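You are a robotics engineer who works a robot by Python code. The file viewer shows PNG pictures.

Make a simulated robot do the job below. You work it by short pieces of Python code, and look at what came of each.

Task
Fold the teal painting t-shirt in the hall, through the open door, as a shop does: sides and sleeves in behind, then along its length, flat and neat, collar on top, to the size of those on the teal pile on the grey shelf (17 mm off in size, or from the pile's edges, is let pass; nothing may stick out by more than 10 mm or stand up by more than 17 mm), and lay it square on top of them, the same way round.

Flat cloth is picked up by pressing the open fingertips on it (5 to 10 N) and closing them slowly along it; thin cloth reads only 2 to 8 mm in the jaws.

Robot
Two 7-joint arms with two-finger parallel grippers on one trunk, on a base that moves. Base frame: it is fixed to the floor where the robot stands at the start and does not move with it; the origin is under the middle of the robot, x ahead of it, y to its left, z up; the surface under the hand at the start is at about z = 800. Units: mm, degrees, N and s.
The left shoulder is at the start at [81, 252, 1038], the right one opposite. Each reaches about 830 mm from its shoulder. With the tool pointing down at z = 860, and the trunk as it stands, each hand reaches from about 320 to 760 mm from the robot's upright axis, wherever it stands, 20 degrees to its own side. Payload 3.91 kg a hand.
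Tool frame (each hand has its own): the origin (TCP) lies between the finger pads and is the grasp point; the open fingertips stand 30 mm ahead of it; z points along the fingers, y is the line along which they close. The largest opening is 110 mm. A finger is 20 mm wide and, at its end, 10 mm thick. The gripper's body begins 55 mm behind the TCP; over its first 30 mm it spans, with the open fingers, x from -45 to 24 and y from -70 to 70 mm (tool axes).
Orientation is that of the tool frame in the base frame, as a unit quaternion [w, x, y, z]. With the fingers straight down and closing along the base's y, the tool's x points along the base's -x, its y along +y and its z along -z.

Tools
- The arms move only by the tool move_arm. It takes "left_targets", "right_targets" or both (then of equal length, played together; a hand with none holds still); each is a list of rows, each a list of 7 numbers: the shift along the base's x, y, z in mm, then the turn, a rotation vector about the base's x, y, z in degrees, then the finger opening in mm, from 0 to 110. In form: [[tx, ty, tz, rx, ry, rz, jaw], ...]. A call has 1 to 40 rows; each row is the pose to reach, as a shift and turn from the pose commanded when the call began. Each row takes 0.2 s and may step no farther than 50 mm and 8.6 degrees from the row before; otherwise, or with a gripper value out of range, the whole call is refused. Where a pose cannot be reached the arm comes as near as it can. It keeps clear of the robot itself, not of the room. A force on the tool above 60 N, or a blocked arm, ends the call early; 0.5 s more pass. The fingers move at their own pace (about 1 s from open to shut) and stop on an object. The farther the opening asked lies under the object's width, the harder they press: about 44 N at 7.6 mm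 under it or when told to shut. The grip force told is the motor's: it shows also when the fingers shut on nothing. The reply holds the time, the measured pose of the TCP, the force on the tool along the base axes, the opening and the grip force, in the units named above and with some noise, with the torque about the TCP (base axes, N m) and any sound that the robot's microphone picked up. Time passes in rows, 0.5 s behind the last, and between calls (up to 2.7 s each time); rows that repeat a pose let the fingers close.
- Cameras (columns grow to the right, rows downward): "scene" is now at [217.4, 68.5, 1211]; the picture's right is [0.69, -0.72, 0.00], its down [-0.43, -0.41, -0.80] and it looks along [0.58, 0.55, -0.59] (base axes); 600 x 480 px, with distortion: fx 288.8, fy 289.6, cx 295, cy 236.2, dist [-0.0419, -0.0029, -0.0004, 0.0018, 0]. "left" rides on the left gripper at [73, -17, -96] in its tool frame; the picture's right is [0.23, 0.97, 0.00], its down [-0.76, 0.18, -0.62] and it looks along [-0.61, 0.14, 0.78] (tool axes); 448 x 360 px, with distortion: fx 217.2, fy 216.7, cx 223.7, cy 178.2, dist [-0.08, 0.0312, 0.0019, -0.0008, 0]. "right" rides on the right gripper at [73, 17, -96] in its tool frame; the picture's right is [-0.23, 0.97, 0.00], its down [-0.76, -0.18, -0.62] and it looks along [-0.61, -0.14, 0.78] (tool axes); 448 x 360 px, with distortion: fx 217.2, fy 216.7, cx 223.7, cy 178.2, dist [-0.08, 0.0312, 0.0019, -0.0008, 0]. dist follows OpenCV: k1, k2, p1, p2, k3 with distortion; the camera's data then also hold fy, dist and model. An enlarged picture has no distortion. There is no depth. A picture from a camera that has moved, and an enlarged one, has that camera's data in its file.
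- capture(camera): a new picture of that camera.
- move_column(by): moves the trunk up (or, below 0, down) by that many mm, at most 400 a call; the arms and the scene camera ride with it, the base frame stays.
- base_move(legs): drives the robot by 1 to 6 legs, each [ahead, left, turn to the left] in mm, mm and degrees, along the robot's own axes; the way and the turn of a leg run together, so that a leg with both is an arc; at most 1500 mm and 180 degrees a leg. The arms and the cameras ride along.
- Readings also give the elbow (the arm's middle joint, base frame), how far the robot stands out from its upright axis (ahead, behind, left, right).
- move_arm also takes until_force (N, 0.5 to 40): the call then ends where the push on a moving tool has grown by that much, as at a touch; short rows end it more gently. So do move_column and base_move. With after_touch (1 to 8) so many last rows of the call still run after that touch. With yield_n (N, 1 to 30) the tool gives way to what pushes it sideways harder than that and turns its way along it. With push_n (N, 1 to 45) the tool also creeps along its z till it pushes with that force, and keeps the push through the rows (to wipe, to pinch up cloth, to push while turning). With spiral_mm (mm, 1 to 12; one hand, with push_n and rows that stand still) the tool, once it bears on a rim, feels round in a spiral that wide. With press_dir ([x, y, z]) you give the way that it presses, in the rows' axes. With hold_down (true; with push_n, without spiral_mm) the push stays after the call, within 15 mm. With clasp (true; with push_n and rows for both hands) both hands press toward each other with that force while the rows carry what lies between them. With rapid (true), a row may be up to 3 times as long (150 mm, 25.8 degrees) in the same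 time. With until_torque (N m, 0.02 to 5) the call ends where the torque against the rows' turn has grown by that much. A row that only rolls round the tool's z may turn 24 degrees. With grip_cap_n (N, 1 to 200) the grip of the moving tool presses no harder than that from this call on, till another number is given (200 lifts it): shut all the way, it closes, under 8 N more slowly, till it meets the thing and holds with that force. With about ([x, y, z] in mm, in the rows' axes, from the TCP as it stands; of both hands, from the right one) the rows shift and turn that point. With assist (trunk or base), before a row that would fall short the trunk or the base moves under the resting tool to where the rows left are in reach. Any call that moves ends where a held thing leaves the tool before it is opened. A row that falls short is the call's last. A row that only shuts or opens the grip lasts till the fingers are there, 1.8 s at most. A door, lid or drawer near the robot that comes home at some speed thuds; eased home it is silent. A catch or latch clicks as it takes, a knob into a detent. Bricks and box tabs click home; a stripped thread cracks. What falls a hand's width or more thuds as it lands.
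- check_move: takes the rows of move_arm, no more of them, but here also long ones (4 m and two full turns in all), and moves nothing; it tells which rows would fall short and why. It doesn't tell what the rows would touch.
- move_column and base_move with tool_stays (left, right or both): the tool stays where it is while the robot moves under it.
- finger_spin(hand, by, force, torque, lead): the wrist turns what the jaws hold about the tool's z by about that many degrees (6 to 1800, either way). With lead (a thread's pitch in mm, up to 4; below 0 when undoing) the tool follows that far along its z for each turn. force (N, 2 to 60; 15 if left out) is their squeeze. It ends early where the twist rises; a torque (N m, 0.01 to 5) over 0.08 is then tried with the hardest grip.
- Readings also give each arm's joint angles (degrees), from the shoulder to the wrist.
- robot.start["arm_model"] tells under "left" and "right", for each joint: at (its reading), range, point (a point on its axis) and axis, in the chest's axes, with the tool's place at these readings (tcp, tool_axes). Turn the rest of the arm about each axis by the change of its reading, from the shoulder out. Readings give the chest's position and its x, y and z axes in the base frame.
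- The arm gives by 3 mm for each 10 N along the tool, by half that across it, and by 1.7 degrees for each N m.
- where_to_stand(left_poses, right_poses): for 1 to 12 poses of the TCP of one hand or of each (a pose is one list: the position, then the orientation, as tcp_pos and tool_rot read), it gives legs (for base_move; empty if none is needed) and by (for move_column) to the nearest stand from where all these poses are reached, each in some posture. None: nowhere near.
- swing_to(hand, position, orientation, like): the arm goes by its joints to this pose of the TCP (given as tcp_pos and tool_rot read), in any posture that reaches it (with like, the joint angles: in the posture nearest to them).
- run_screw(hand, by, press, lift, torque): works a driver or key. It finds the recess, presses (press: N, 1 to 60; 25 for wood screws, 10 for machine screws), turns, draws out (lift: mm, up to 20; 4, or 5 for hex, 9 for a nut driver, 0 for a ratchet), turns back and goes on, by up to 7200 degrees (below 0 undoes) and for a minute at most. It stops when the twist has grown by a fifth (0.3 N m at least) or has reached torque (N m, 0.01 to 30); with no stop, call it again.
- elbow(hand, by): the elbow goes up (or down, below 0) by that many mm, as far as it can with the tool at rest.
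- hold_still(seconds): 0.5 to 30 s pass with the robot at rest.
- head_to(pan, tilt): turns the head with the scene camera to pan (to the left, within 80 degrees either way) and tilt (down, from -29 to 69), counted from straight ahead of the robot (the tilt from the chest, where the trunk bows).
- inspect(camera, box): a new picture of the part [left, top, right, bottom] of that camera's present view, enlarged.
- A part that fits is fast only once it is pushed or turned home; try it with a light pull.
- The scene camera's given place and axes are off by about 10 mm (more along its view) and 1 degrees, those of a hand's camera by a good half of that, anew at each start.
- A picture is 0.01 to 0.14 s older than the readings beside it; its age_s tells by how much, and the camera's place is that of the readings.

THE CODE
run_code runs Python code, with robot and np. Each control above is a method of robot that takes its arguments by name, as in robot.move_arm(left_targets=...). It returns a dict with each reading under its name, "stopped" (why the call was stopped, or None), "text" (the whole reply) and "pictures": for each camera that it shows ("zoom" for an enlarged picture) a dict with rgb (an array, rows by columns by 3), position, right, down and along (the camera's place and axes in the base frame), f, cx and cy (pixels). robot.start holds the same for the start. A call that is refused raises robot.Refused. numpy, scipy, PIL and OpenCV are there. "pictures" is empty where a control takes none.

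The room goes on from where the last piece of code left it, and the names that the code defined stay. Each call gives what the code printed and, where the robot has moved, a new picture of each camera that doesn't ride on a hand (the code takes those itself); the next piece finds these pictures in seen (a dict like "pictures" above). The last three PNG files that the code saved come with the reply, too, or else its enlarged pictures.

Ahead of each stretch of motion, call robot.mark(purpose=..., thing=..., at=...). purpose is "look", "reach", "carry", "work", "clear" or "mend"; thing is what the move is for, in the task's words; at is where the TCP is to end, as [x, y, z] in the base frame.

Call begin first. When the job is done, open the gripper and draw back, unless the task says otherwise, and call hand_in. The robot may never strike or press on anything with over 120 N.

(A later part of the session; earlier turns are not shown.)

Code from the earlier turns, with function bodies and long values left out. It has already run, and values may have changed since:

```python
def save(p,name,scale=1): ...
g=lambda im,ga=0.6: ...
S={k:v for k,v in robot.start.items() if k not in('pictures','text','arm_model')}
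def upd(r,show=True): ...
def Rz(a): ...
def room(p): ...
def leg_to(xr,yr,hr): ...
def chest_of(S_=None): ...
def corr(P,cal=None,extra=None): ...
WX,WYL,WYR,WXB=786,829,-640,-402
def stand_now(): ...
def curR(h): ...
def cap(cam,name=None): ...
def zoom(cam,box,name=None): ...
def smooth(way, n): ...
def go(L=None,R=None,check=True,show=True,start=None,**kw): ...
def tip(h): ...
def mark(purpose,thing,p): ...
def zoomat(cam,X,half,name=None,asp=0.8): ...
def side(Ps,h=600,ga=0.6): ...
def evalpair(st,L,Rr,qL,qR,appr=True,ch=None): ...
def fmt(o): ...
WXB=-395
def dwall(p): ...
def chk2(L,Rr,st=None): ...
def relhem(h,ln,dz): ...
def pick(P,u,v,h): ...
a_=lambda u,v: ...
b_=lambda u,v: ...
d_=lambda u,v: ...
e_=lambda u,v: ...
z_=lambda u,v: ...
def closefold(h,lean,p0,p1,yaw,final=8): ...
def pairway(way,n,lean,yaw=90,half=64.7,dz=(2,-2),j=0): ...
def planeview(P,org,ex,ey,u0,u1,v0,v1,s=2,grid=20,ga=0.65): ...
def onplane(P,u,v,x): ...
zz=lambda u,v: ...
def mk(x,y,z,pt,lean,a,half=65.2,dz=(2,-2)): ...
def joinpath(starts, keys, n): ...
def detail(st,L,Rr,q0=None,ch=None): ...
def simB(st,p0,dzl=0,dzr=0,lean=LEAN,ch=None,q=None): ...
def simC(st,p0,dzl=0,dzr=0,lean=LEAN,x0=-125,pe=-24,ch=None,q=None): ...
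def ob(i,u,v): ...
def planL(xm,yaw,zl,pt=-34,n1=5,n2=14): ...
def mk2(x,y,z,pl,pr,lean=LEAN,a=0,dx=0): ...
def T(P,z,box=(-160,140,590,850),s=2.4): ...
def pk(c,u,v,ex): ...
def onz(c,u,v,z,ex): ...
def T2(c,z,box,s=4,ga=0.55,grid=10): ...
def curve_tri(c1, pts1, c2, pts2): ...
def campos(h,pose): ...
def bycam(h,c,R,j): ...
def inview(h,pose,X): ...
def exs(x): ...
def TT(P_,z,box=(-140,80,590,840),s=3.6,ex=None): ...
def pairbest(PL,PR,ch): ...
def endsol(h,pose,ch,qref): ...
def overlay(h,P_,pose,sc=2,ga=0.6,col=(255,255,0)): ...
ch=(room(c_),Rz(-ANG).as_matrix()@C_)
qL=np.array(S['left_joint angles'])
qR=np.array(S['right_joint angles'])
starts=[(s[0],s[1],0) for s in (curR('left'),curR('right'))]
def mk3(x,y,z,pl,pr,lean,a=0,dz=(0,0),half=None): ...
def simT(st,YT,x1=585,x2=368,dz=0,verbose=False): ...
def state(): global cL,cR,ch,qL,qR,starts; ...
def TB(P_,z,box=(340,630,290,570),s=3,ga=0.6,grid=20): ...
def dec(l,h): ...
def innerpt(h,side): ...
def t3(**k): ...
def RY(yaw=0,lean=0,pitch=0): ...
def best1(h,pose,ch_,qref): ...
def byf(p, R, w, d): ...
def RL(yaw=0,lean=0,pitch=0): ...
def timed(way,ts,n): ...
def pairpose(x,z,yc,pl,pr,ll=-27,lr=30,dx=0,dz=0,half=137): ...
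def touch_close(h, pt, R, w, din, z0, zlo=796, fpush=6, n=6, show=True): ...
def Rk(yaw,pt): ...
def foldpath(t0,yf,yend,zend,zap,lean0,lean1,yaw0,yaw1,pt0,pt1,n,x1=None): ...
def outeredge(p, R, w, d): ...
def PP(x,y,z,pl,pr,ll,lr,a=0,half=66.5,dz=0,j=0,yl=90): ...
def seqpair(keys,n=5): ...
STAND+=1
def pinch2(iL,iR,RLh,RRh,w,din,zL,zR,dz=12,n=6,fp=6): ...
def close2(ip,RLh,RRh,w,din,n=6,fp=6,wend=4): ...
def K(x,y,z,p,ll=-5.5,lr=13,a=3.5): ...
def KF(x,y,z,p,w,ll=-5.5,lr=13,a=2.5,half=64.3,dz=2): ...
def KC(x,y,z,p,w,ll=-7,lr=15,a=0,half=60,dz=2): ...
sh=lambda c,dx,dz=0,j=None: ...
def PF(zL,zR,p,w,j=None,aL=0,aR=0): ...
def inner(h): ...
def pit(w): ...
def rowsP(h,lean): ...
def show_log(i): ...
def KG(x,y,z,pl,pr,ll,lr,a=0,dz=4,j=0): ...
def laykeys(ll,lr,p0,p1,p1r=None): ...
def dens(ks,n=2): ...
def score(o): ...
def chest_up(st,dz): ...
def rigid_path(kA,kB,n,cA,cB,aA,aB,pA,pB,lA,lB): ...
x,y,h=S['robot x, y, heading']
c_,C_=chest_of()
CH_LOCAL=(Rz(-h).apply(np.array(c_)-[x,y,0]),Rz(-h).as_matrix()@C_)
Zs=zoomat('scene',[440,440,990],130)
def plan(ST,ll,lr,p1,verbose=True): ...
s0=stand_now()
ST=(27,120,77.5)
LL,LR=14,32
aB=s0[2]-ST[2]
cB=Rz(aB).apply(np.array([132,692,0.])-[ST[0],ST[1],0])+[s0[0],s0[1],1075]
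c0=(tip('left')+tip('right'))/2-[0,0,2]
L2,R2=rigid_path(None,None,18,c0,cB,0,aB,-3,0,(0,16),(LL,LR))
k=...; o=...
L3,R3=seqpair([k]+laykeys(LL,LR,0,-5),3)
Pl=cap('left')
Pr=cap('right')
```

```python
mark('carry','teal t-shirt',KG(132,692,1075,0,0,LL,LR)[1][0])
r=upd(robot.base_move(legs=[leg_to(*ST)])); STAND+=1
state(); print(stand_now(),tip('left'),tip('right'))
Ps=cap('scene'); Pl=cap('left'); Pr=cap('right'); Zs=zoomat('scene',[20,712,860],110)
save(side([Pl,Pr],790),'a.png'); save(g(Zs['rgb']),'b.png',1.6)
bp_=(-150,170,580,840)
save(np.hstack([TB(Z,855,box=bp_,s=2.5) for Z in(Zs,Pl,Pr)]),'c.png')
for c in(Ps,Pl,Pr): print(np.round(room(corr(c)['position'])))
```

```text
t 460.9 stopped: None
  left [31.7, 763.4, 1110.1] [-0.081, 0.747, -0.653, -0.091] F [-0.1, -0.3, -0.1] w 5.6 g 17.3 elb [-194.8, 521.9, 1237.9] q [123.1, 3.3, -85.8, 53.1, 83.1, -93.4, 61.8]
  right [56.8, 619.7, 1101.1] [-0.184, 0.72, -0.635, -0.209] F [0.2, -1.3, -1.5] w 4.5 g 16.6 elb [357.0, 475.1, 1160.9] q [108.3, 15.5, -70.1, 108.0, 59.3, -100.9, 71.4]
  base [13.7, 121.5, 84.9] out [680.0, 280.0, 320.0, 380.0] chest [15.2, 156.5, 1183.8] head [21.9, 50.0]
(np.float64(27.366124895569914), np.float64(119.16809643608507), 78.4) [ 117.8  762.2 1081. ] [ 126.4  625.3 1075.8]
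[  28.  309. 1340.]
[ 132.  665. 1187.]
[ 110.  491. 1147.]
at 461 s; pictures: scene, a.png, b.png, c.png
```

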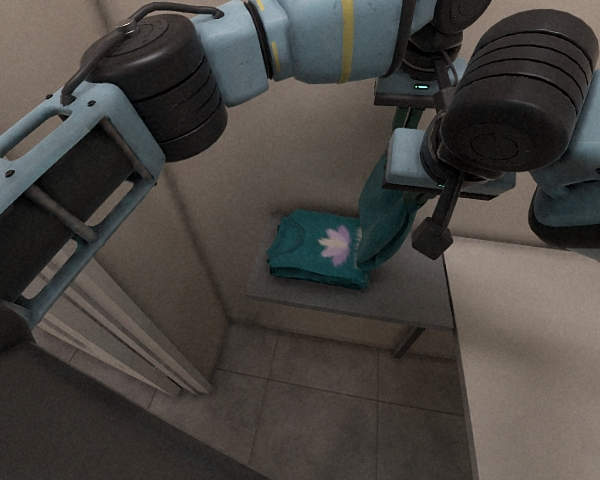

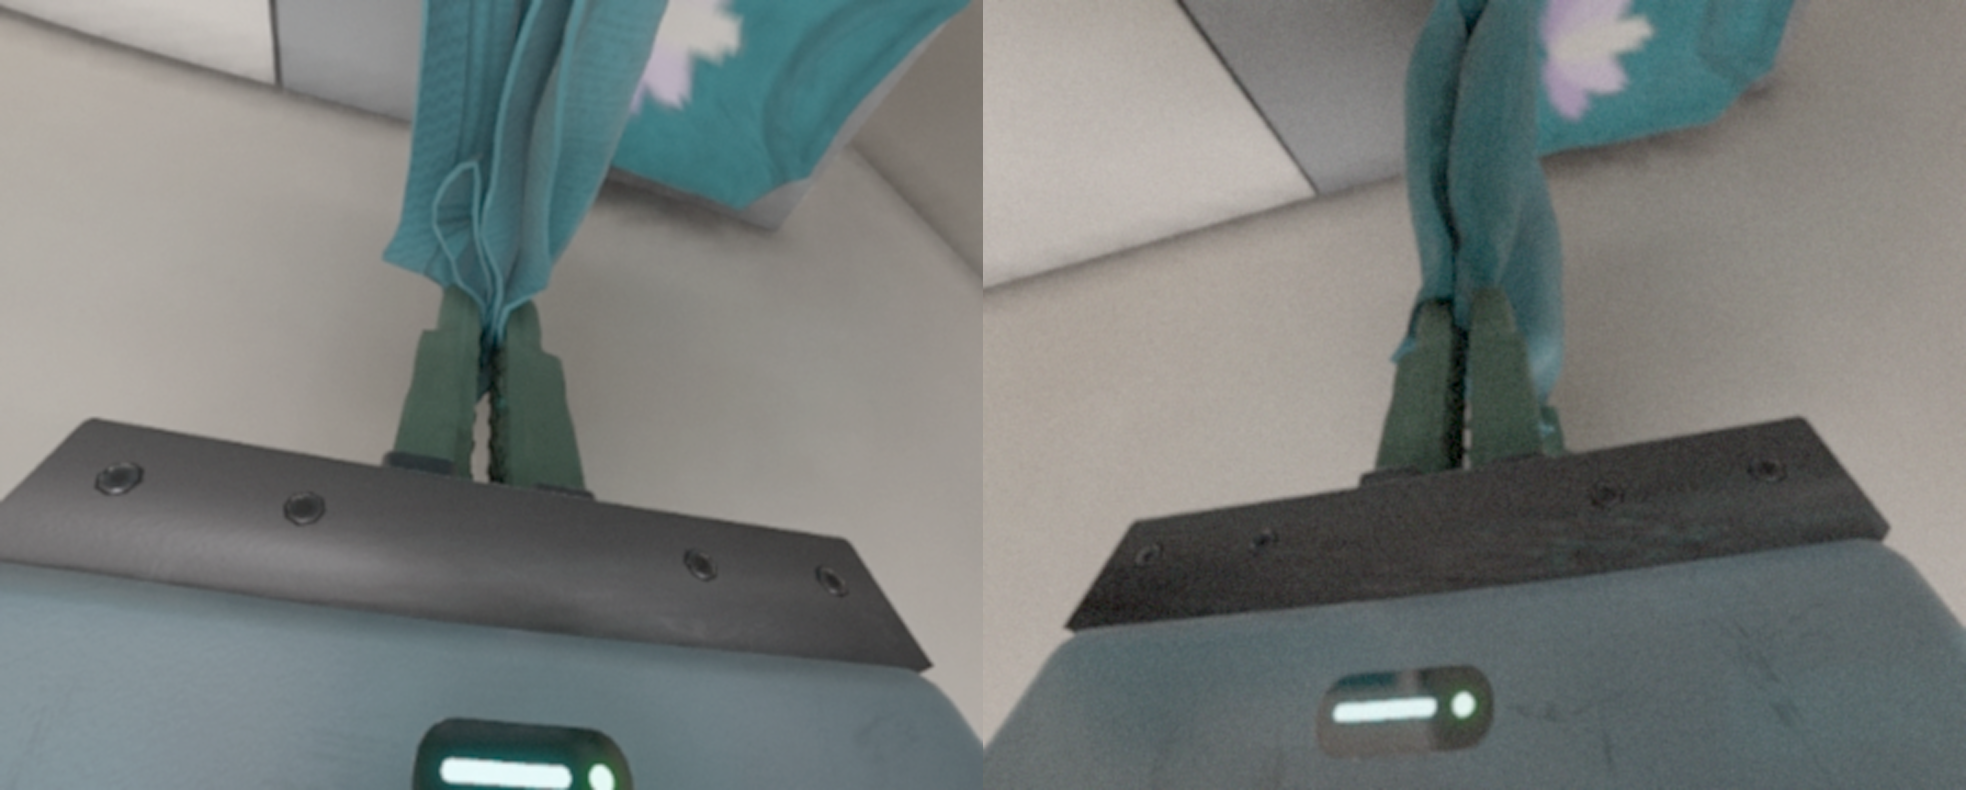

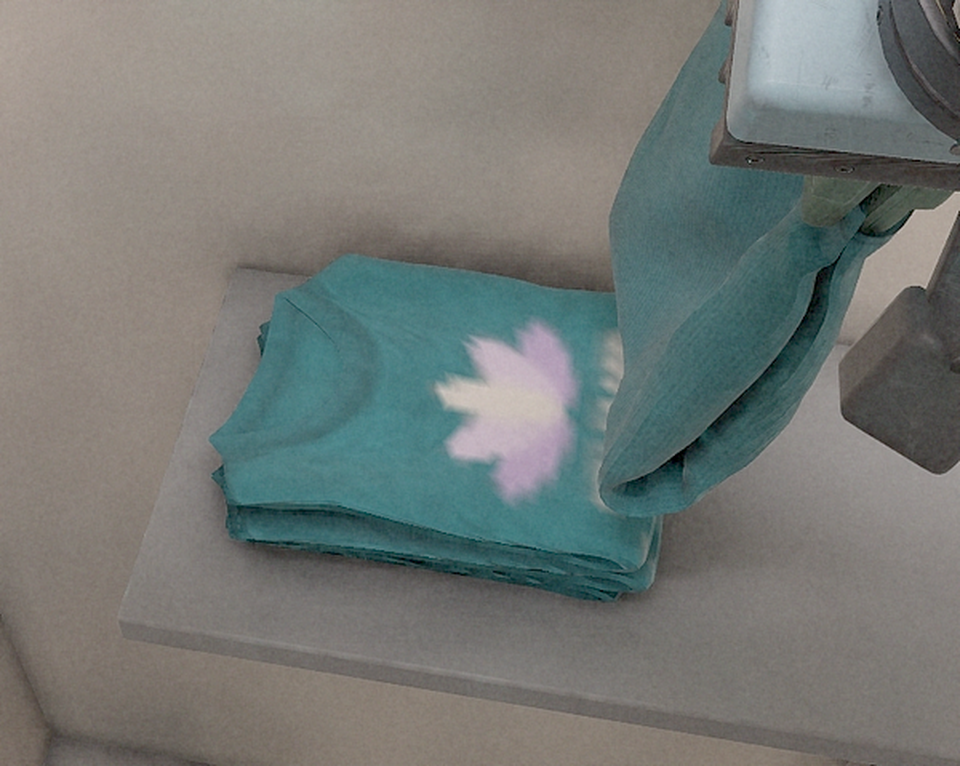

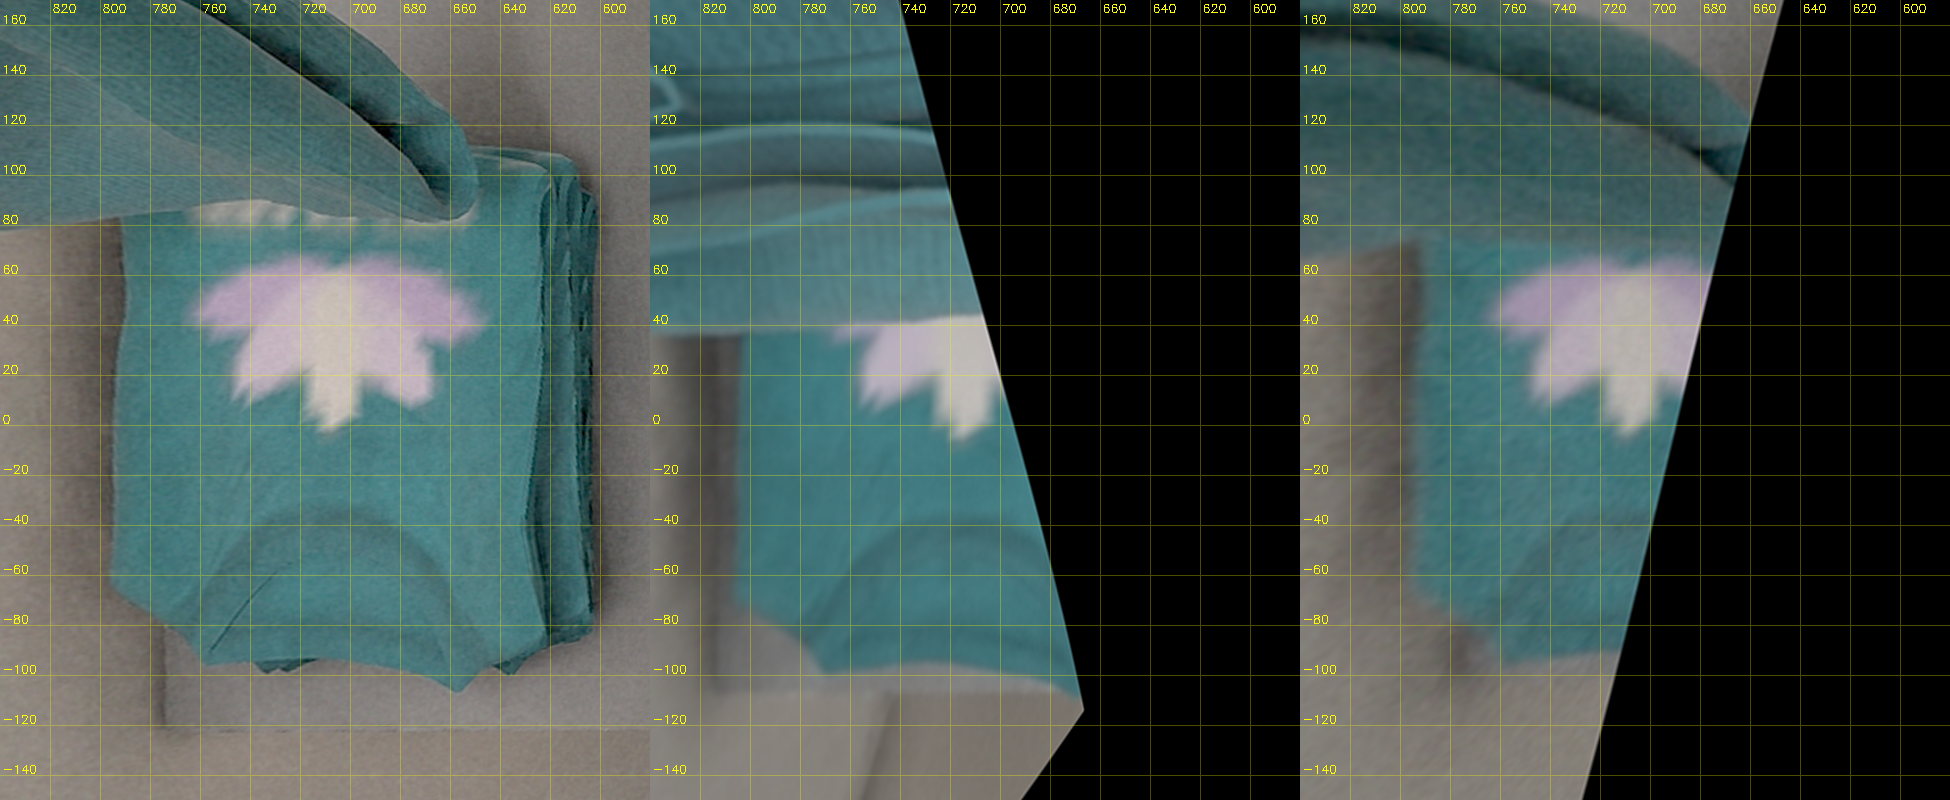

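```python
state()
YC=713
def lay(pts,n):
    ks=[(starts[0],starts[1])]+[KG(x,y,z,p,p,LL,LR) for x,y,z,p in pts]
    return smooth([k[0] for k in ks],n),smooth([k[1] for k in ks],n)
for p0 in(0,5,10):
  for x0 in(165,180):
    La,Ra=lay([(x0-10,706,1058,p0*.7),(x0,YC,1005,p0)],9)
    o=evalpair(None,La,Ra,qL,qR,False,ch); print(p0,x0,fmt(o),chk2(La,Ra)[:70])
detail(None,La[::2],Ra[::2],ch=ch)
```

```text
0 165 l err 0 jm 14 wall 29 furn 274 body 141 | r err 0 jm 15 wall 179 furn 233 body 151 | pair 9 every row is in reach
0 180 l err 0 jm 8 wall 29 furn 274 body 131 | r err 0 jm 15 wall 179 furn 232 body 151 | pair 0 every row is in reach
5 165 l err 0 jm 19 wall 29 furn 271 body 148 | r err 0 jm 14 wall 179 furn 242 body 151 | pair 11 every row is in reach
5 180 l err 0 jm 15 wall 29 furn 272 body 141 | r err 0 jm 14 wall 179 furn 241 body 151 | pair 11 every row is in reach
10 165 l err 0 jm 23 wall 29 furn 267 body 154 | r err 0 jm 13 wall 179 furn 251 body 151 | pair 12 every row is in reach
10 180 l err 0 jm 20 wall 29 furn 268 body 148 | r err 0 jm 13 wall 179 furn 249 body 151 | pair 12 every row is in reach
0 [ 127.  764. 1080.] pair 12 cam body wall 46 body qL [123.   2. -86.  51.  83. -92.  61.] qR [ 108.   17.  -70.  108.   59. -101.   70.]
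1 [ 154.  771. 1072.] pair 12 cam body wall 40 body qL [122.  -2. -85.  44.  83. -89.  59.] qR [ 108.   19.  -72.  108.   59. -101.   68.]
2 [ 169.  776. 1056.] pair 12 cam body wall 35 body qL [120.  -3. -84.  42.  83. -85.  58.] qR [ 108.   20.  -74.  108.   57. -101.   66.]
3 [ 175.  780. 1031.] pair 12 cam body wall 31 body qL [117.  -3. -84.  42.  82. -82.  58.] qR [ 106.   21.  -77.  108.   54. -100.   66.]
4 [ 177.  782. 1009.] pair 12 cam body wall 29 body qL [115.  -3. -85.  43.  81. -79.  59.] qR [105.  21. -79. 108.  51. -99.  66.]
at 461 s; pictures: scene
```

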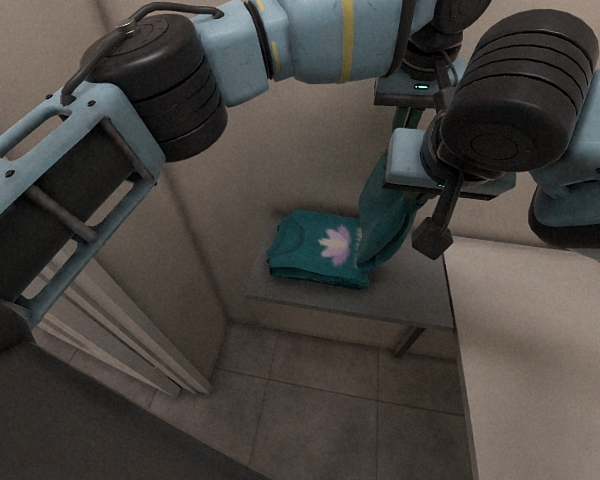

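```python
La,Ra=lay([(162,705,1058,7),(172,712,1003,10)],9)
mark('carry','teal t-shirt',Ra[-1][0])
r=go(L=La,R=Ra)
print(tip('left'),tip('right'))
Pl=cap('left'); Pr=cap('right'); Zs=zoomat('scene',[35,712,860],100); Zref=zoomat('scene',[0,705,845],66)
save(side([Pl,Pr],790),'a.png'); save(g(Zs['rgb']),'b.png',1.8)
save(np.hstack([TB(Z,855,box=bp_,s=2.5) for Z in(Zref,Pl,Pr)]),'c.png')
```

```text
left err 0.2 wall 40 furn 266 jm 22 q [115.  -0. -85.  46.  81. -79.  60.] elbow [-113.  541. 1191.]
  right err 0.2 wall 240 furn 249 jm 13 q [105.  19. -79. 107.  51. -99.  67.] elbow [ 428.  420. 1136.]
t 463.6 stopped: None
  left [74.0, 786.7, 1035.9] [-0.146, 0.744, -0.652, -0.033] F [-0.2, -0.4, -0.2] w 5.6 g 16.5 elb [-174.1, 525.1, 1187.9] q [114.1, -0.4, -83.2, 46.6, 79.6, -80.1, 59.5]
  right [97.8, 642.6, 1027.9] [-0.244, 0.731, -0.62, -0.147] F [-0.5, -0.9, -1.5] w 4.5 g 17.1 elb [377.1, 466.0, 1136.9] q [104.7, 19.3, -79.2, 107.0, 51.5, -98.8, 66.6]
  base [13.7, 121.5, 84.9] out [700.0, 280.0, 310.0, 400.0] chest [14.7, 156.2, 1183.7] head [21.9, 50.0]
  >> left joints allow a turn about the tool's z of: [230.0, -110.0]
  >> right joints allow a turn about the tool's z of: [120.0, -250.0]
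[ 167.7  780.5 1007.2] [ 174.4  643.2 1002.8]
at 464 s; pictures: scene, a.png, b.png, c.png
```

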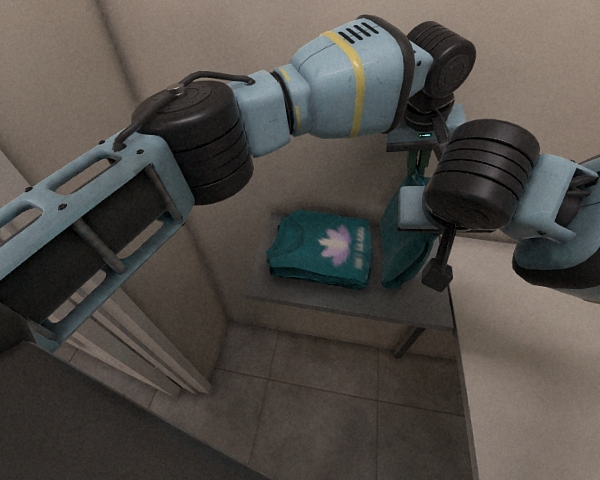

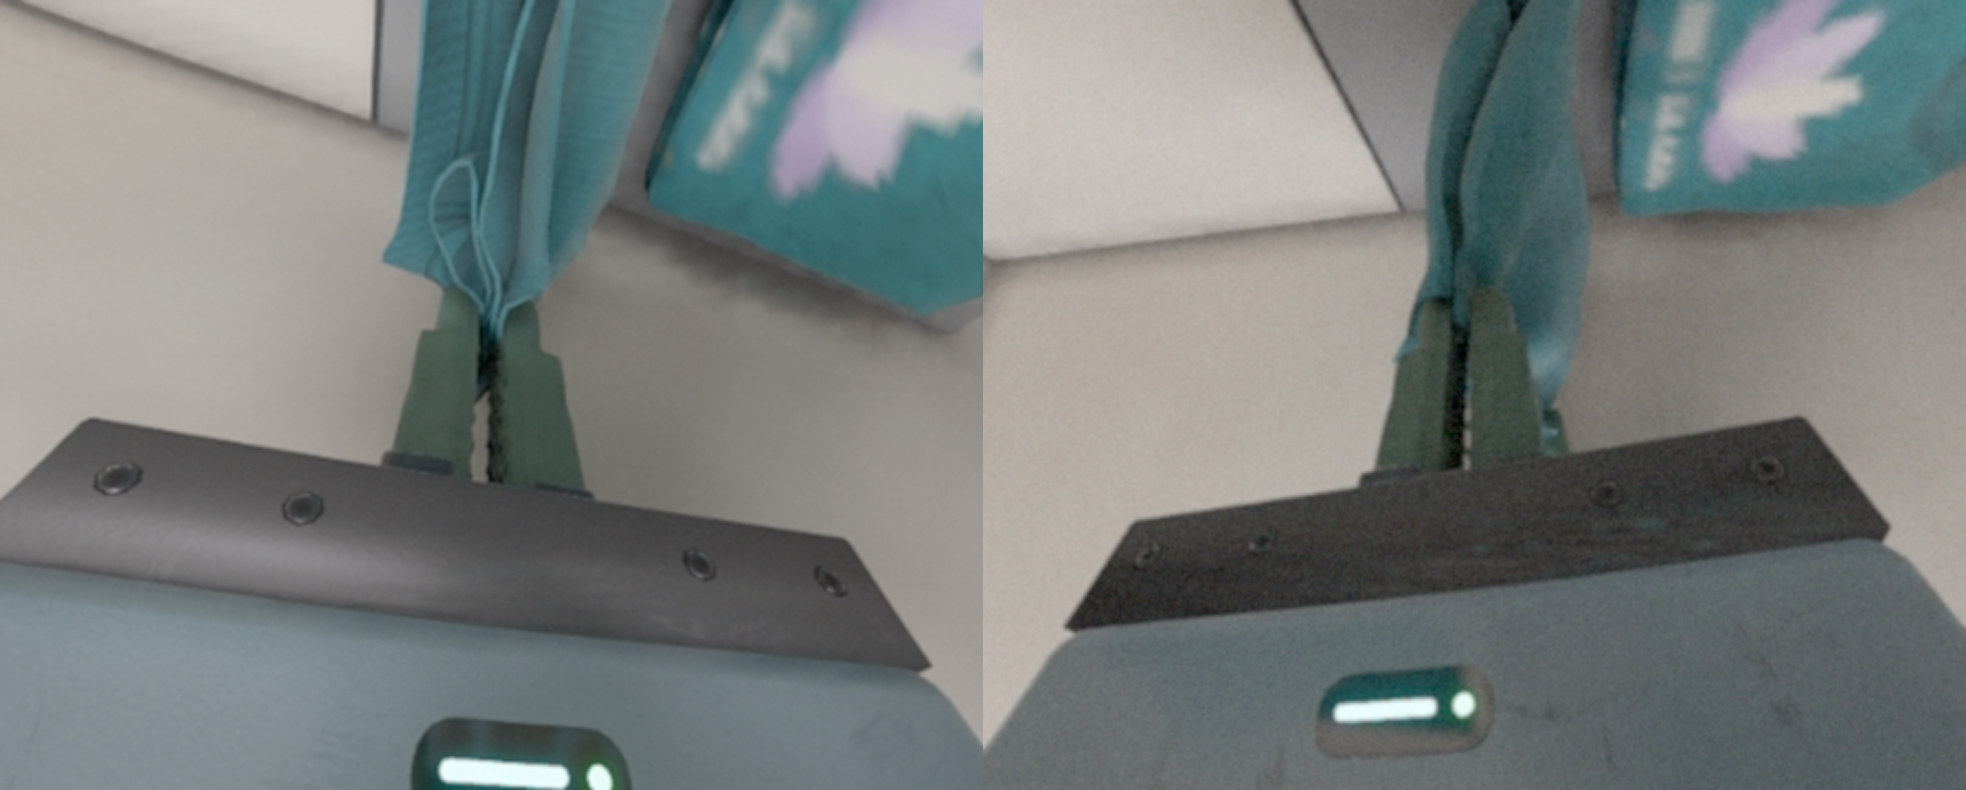

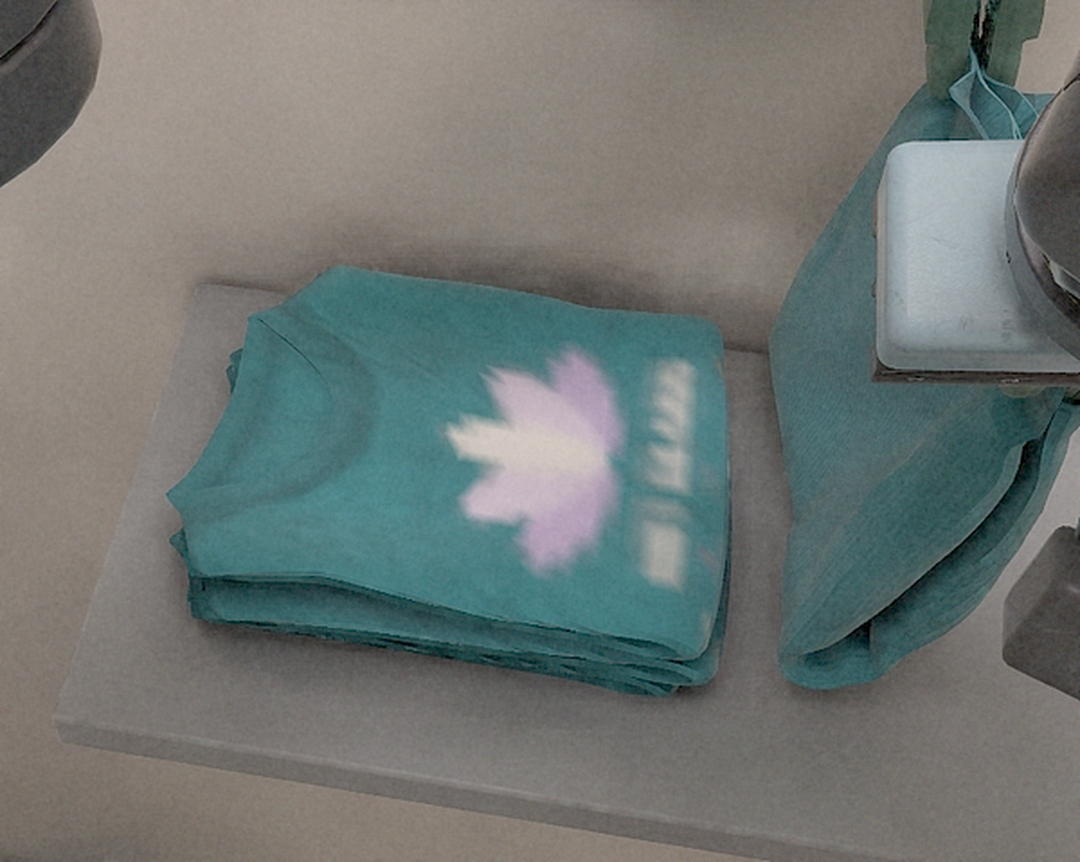

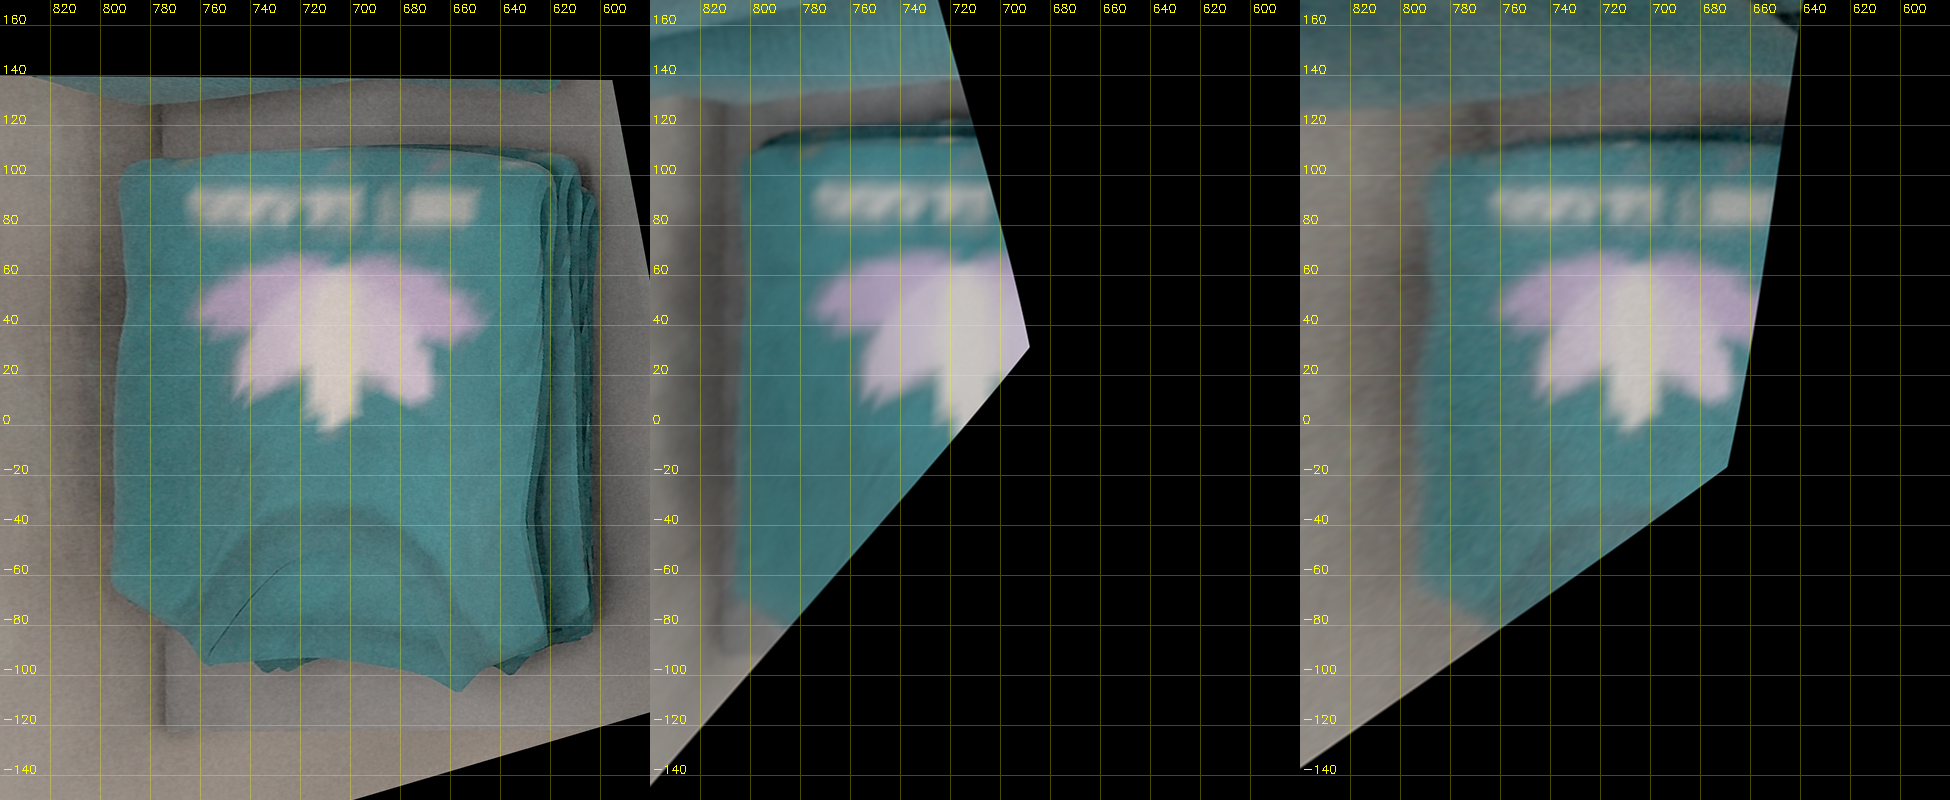

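```python
state()
Lb,Rb=lay([(115,712,998,8),(62,712,977,4),(17,712,946,0),(-18,712,916,-3),(-30,712,904,-4)],20)
o=evalpair(None,Lb,Rb,qL,qR,False,ch); print(fmt(o))
mark('carry','teal t-shirt onto the teal pile',Rb[-1][0])
r=go(L=Lb,R=Rb)
print(tip('left'),tip('right'))
Pl=cap('left'); Pr=cap('right'); Zs=zoomat('scene',[20,705,860],80)
save(side([Pl,Pr],790),'a.png'); save(g(Zs['rgb']),'b.png',1.8)
save(np.hstack([TB(Z,870,box=bp_,s=2.5) for Z in(Zs,Pl,Pr)]),'c.png')
```

```text
l err 0 jm 24 wall 30 furn 196 body 160 | r err 0 jm 16 wall 180 furn 184 body 163 | pair 11
  left err 0.2 wall 39 furn 196 jm 24 q [108.  26. -92.  75.  73. -82.  61.] elbow [-269.  549. 1149.]
  right err 0.2 wall 240 furn 184 jm 16 q [ 94.  -6. -85.  86.  40. -85.  80.] elbow [ 282.  439. 1072.]
t 468.5 stopped: None
  left [-118.0, 765.2, 936.6] [-0.055, 0.737, -0.664, -0.114] F [0.3, -0.2, 0.2] w 5.6 g 16.8 elb [-328.2, 516.0, 1154.2] q [108.9, 26.3, -93.6, 74.9, 73.8, -80.8, 61.7]
  right [-95.4, 620.7, 929.9] [-0.159, 0.71, -0.647, -0.229] F [0.5, -1.4, -1.4] w 4.5 g 17.0 elb [231.0, 468.0, 1070.9] q [93.5, -5.9, -84.9, 86.2, 39.5, -85.4, 79.8]
  base [13.7, 121.5, 84.9] out [660.0, 280.0, 440.0, 310.0] chest [14.9, 156.2, 1183.9] head [21.9, 50.0]
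  >> left joints allow a turn about the tool's z of: [230.0, -110.0]
  >> right joints allow a turn about the tool's z of: [120.0, -230.0]
[-32.7 780.9 907.6] [-26.3 643.5 904.6]
at 469 s; pictures: scene, a.png, b.png, c.png
```

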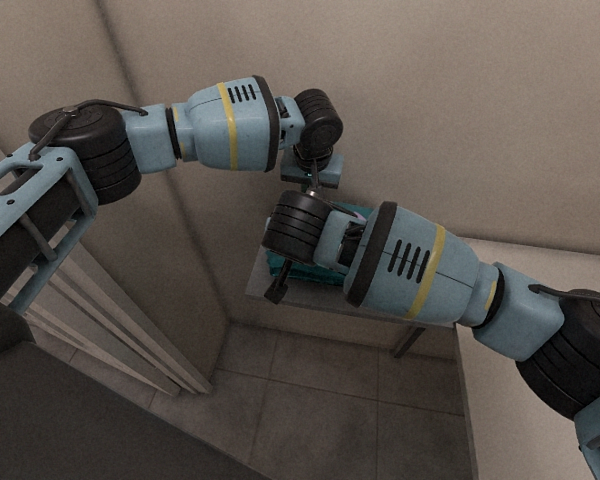

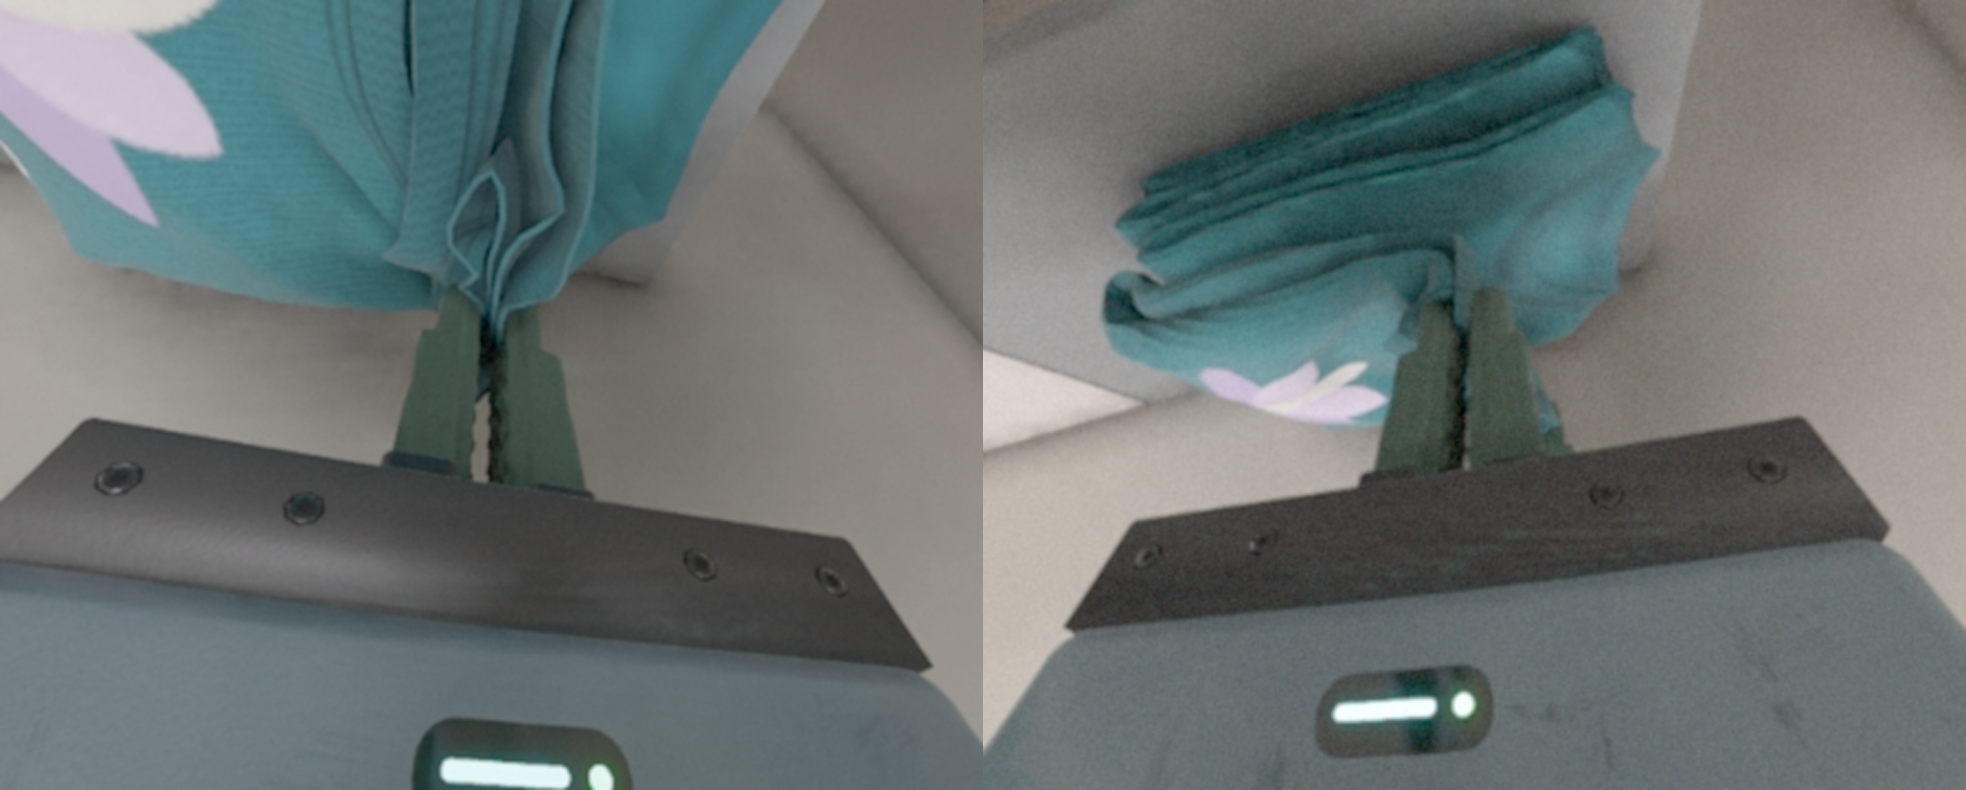

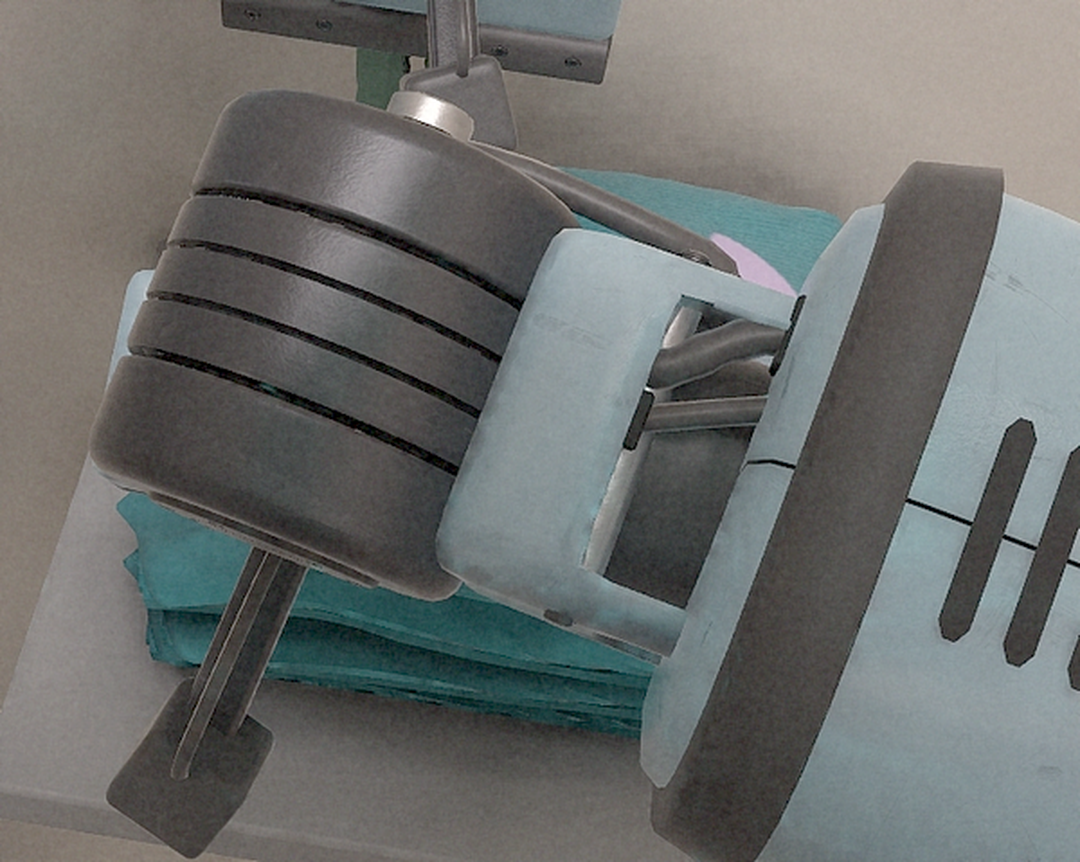

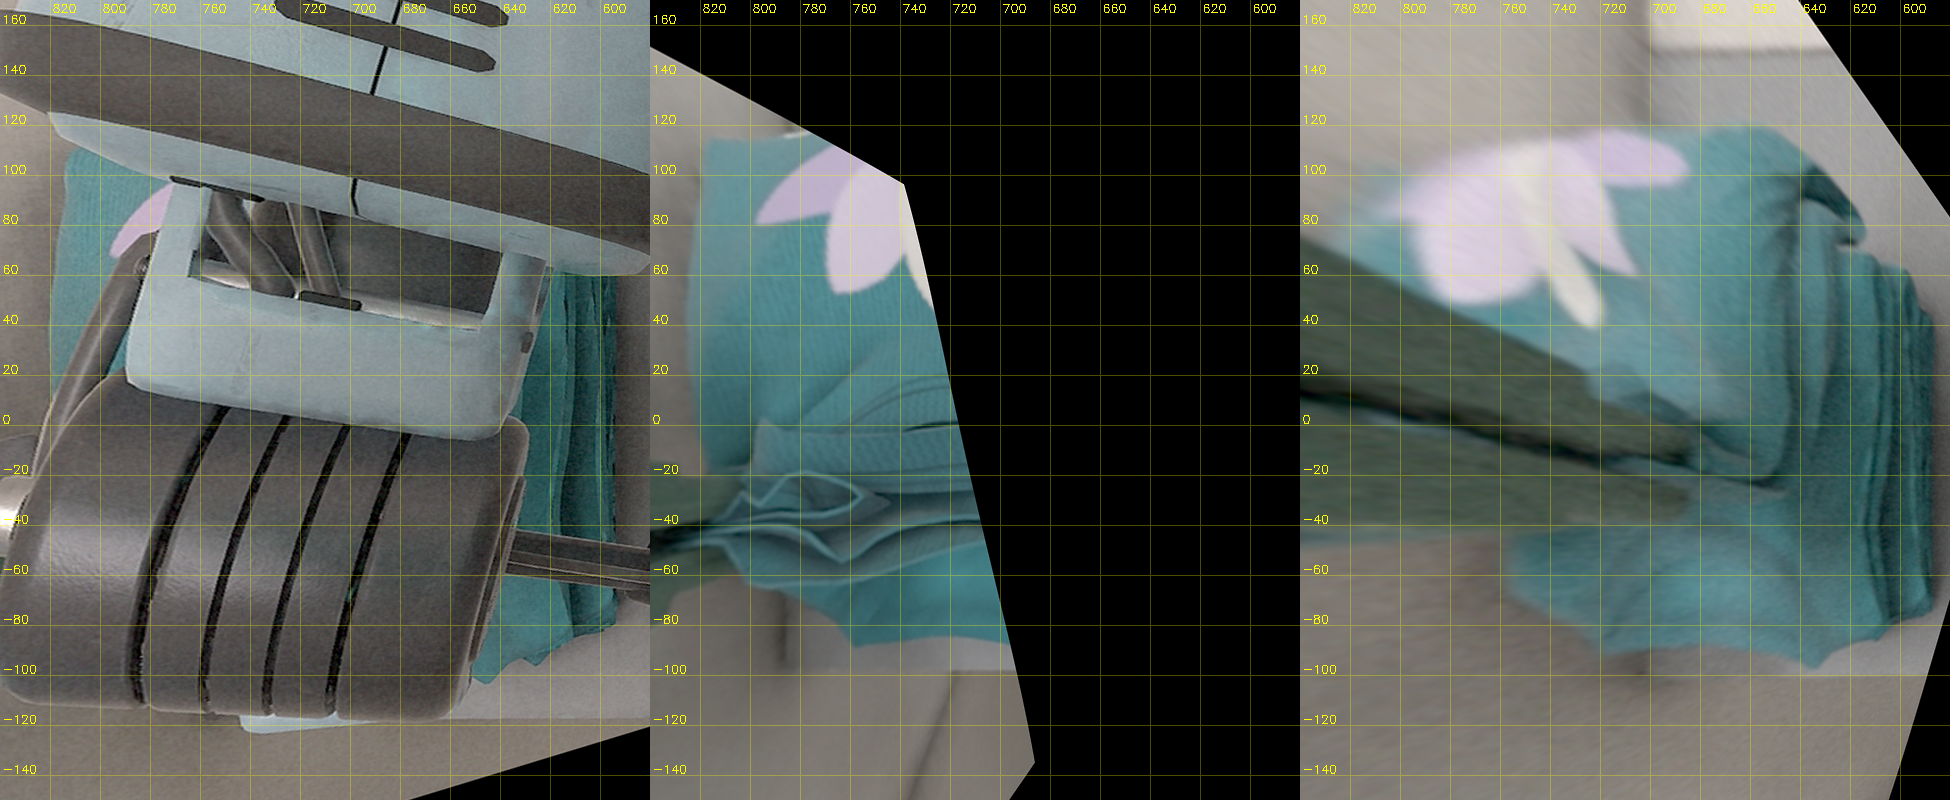

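```python
ZR1=zoom('right',[40,70,190,200]); ZR2=zoom('right',[170,0,330,200]); ZL1=zoom('left',[0,0,200,160]); ZL2=zoom('left',[150,20,330,170])
save(side([ZR1,ZR2],790),'a.png'); save(side([ZL1,ZL2],790),'b.png')
for c in(Pl,Pr): print(np.round(room(corr(c)['position'])))
print(ZR1['rgb'].shape,ZR2['rgb'].shape)
```

```text
[ -12.  684. 1013.]
[-39. 510. 977.]
(358, 448, 3) (358, 448, 3)
at 469 s; pictures: a.png, b.png
```

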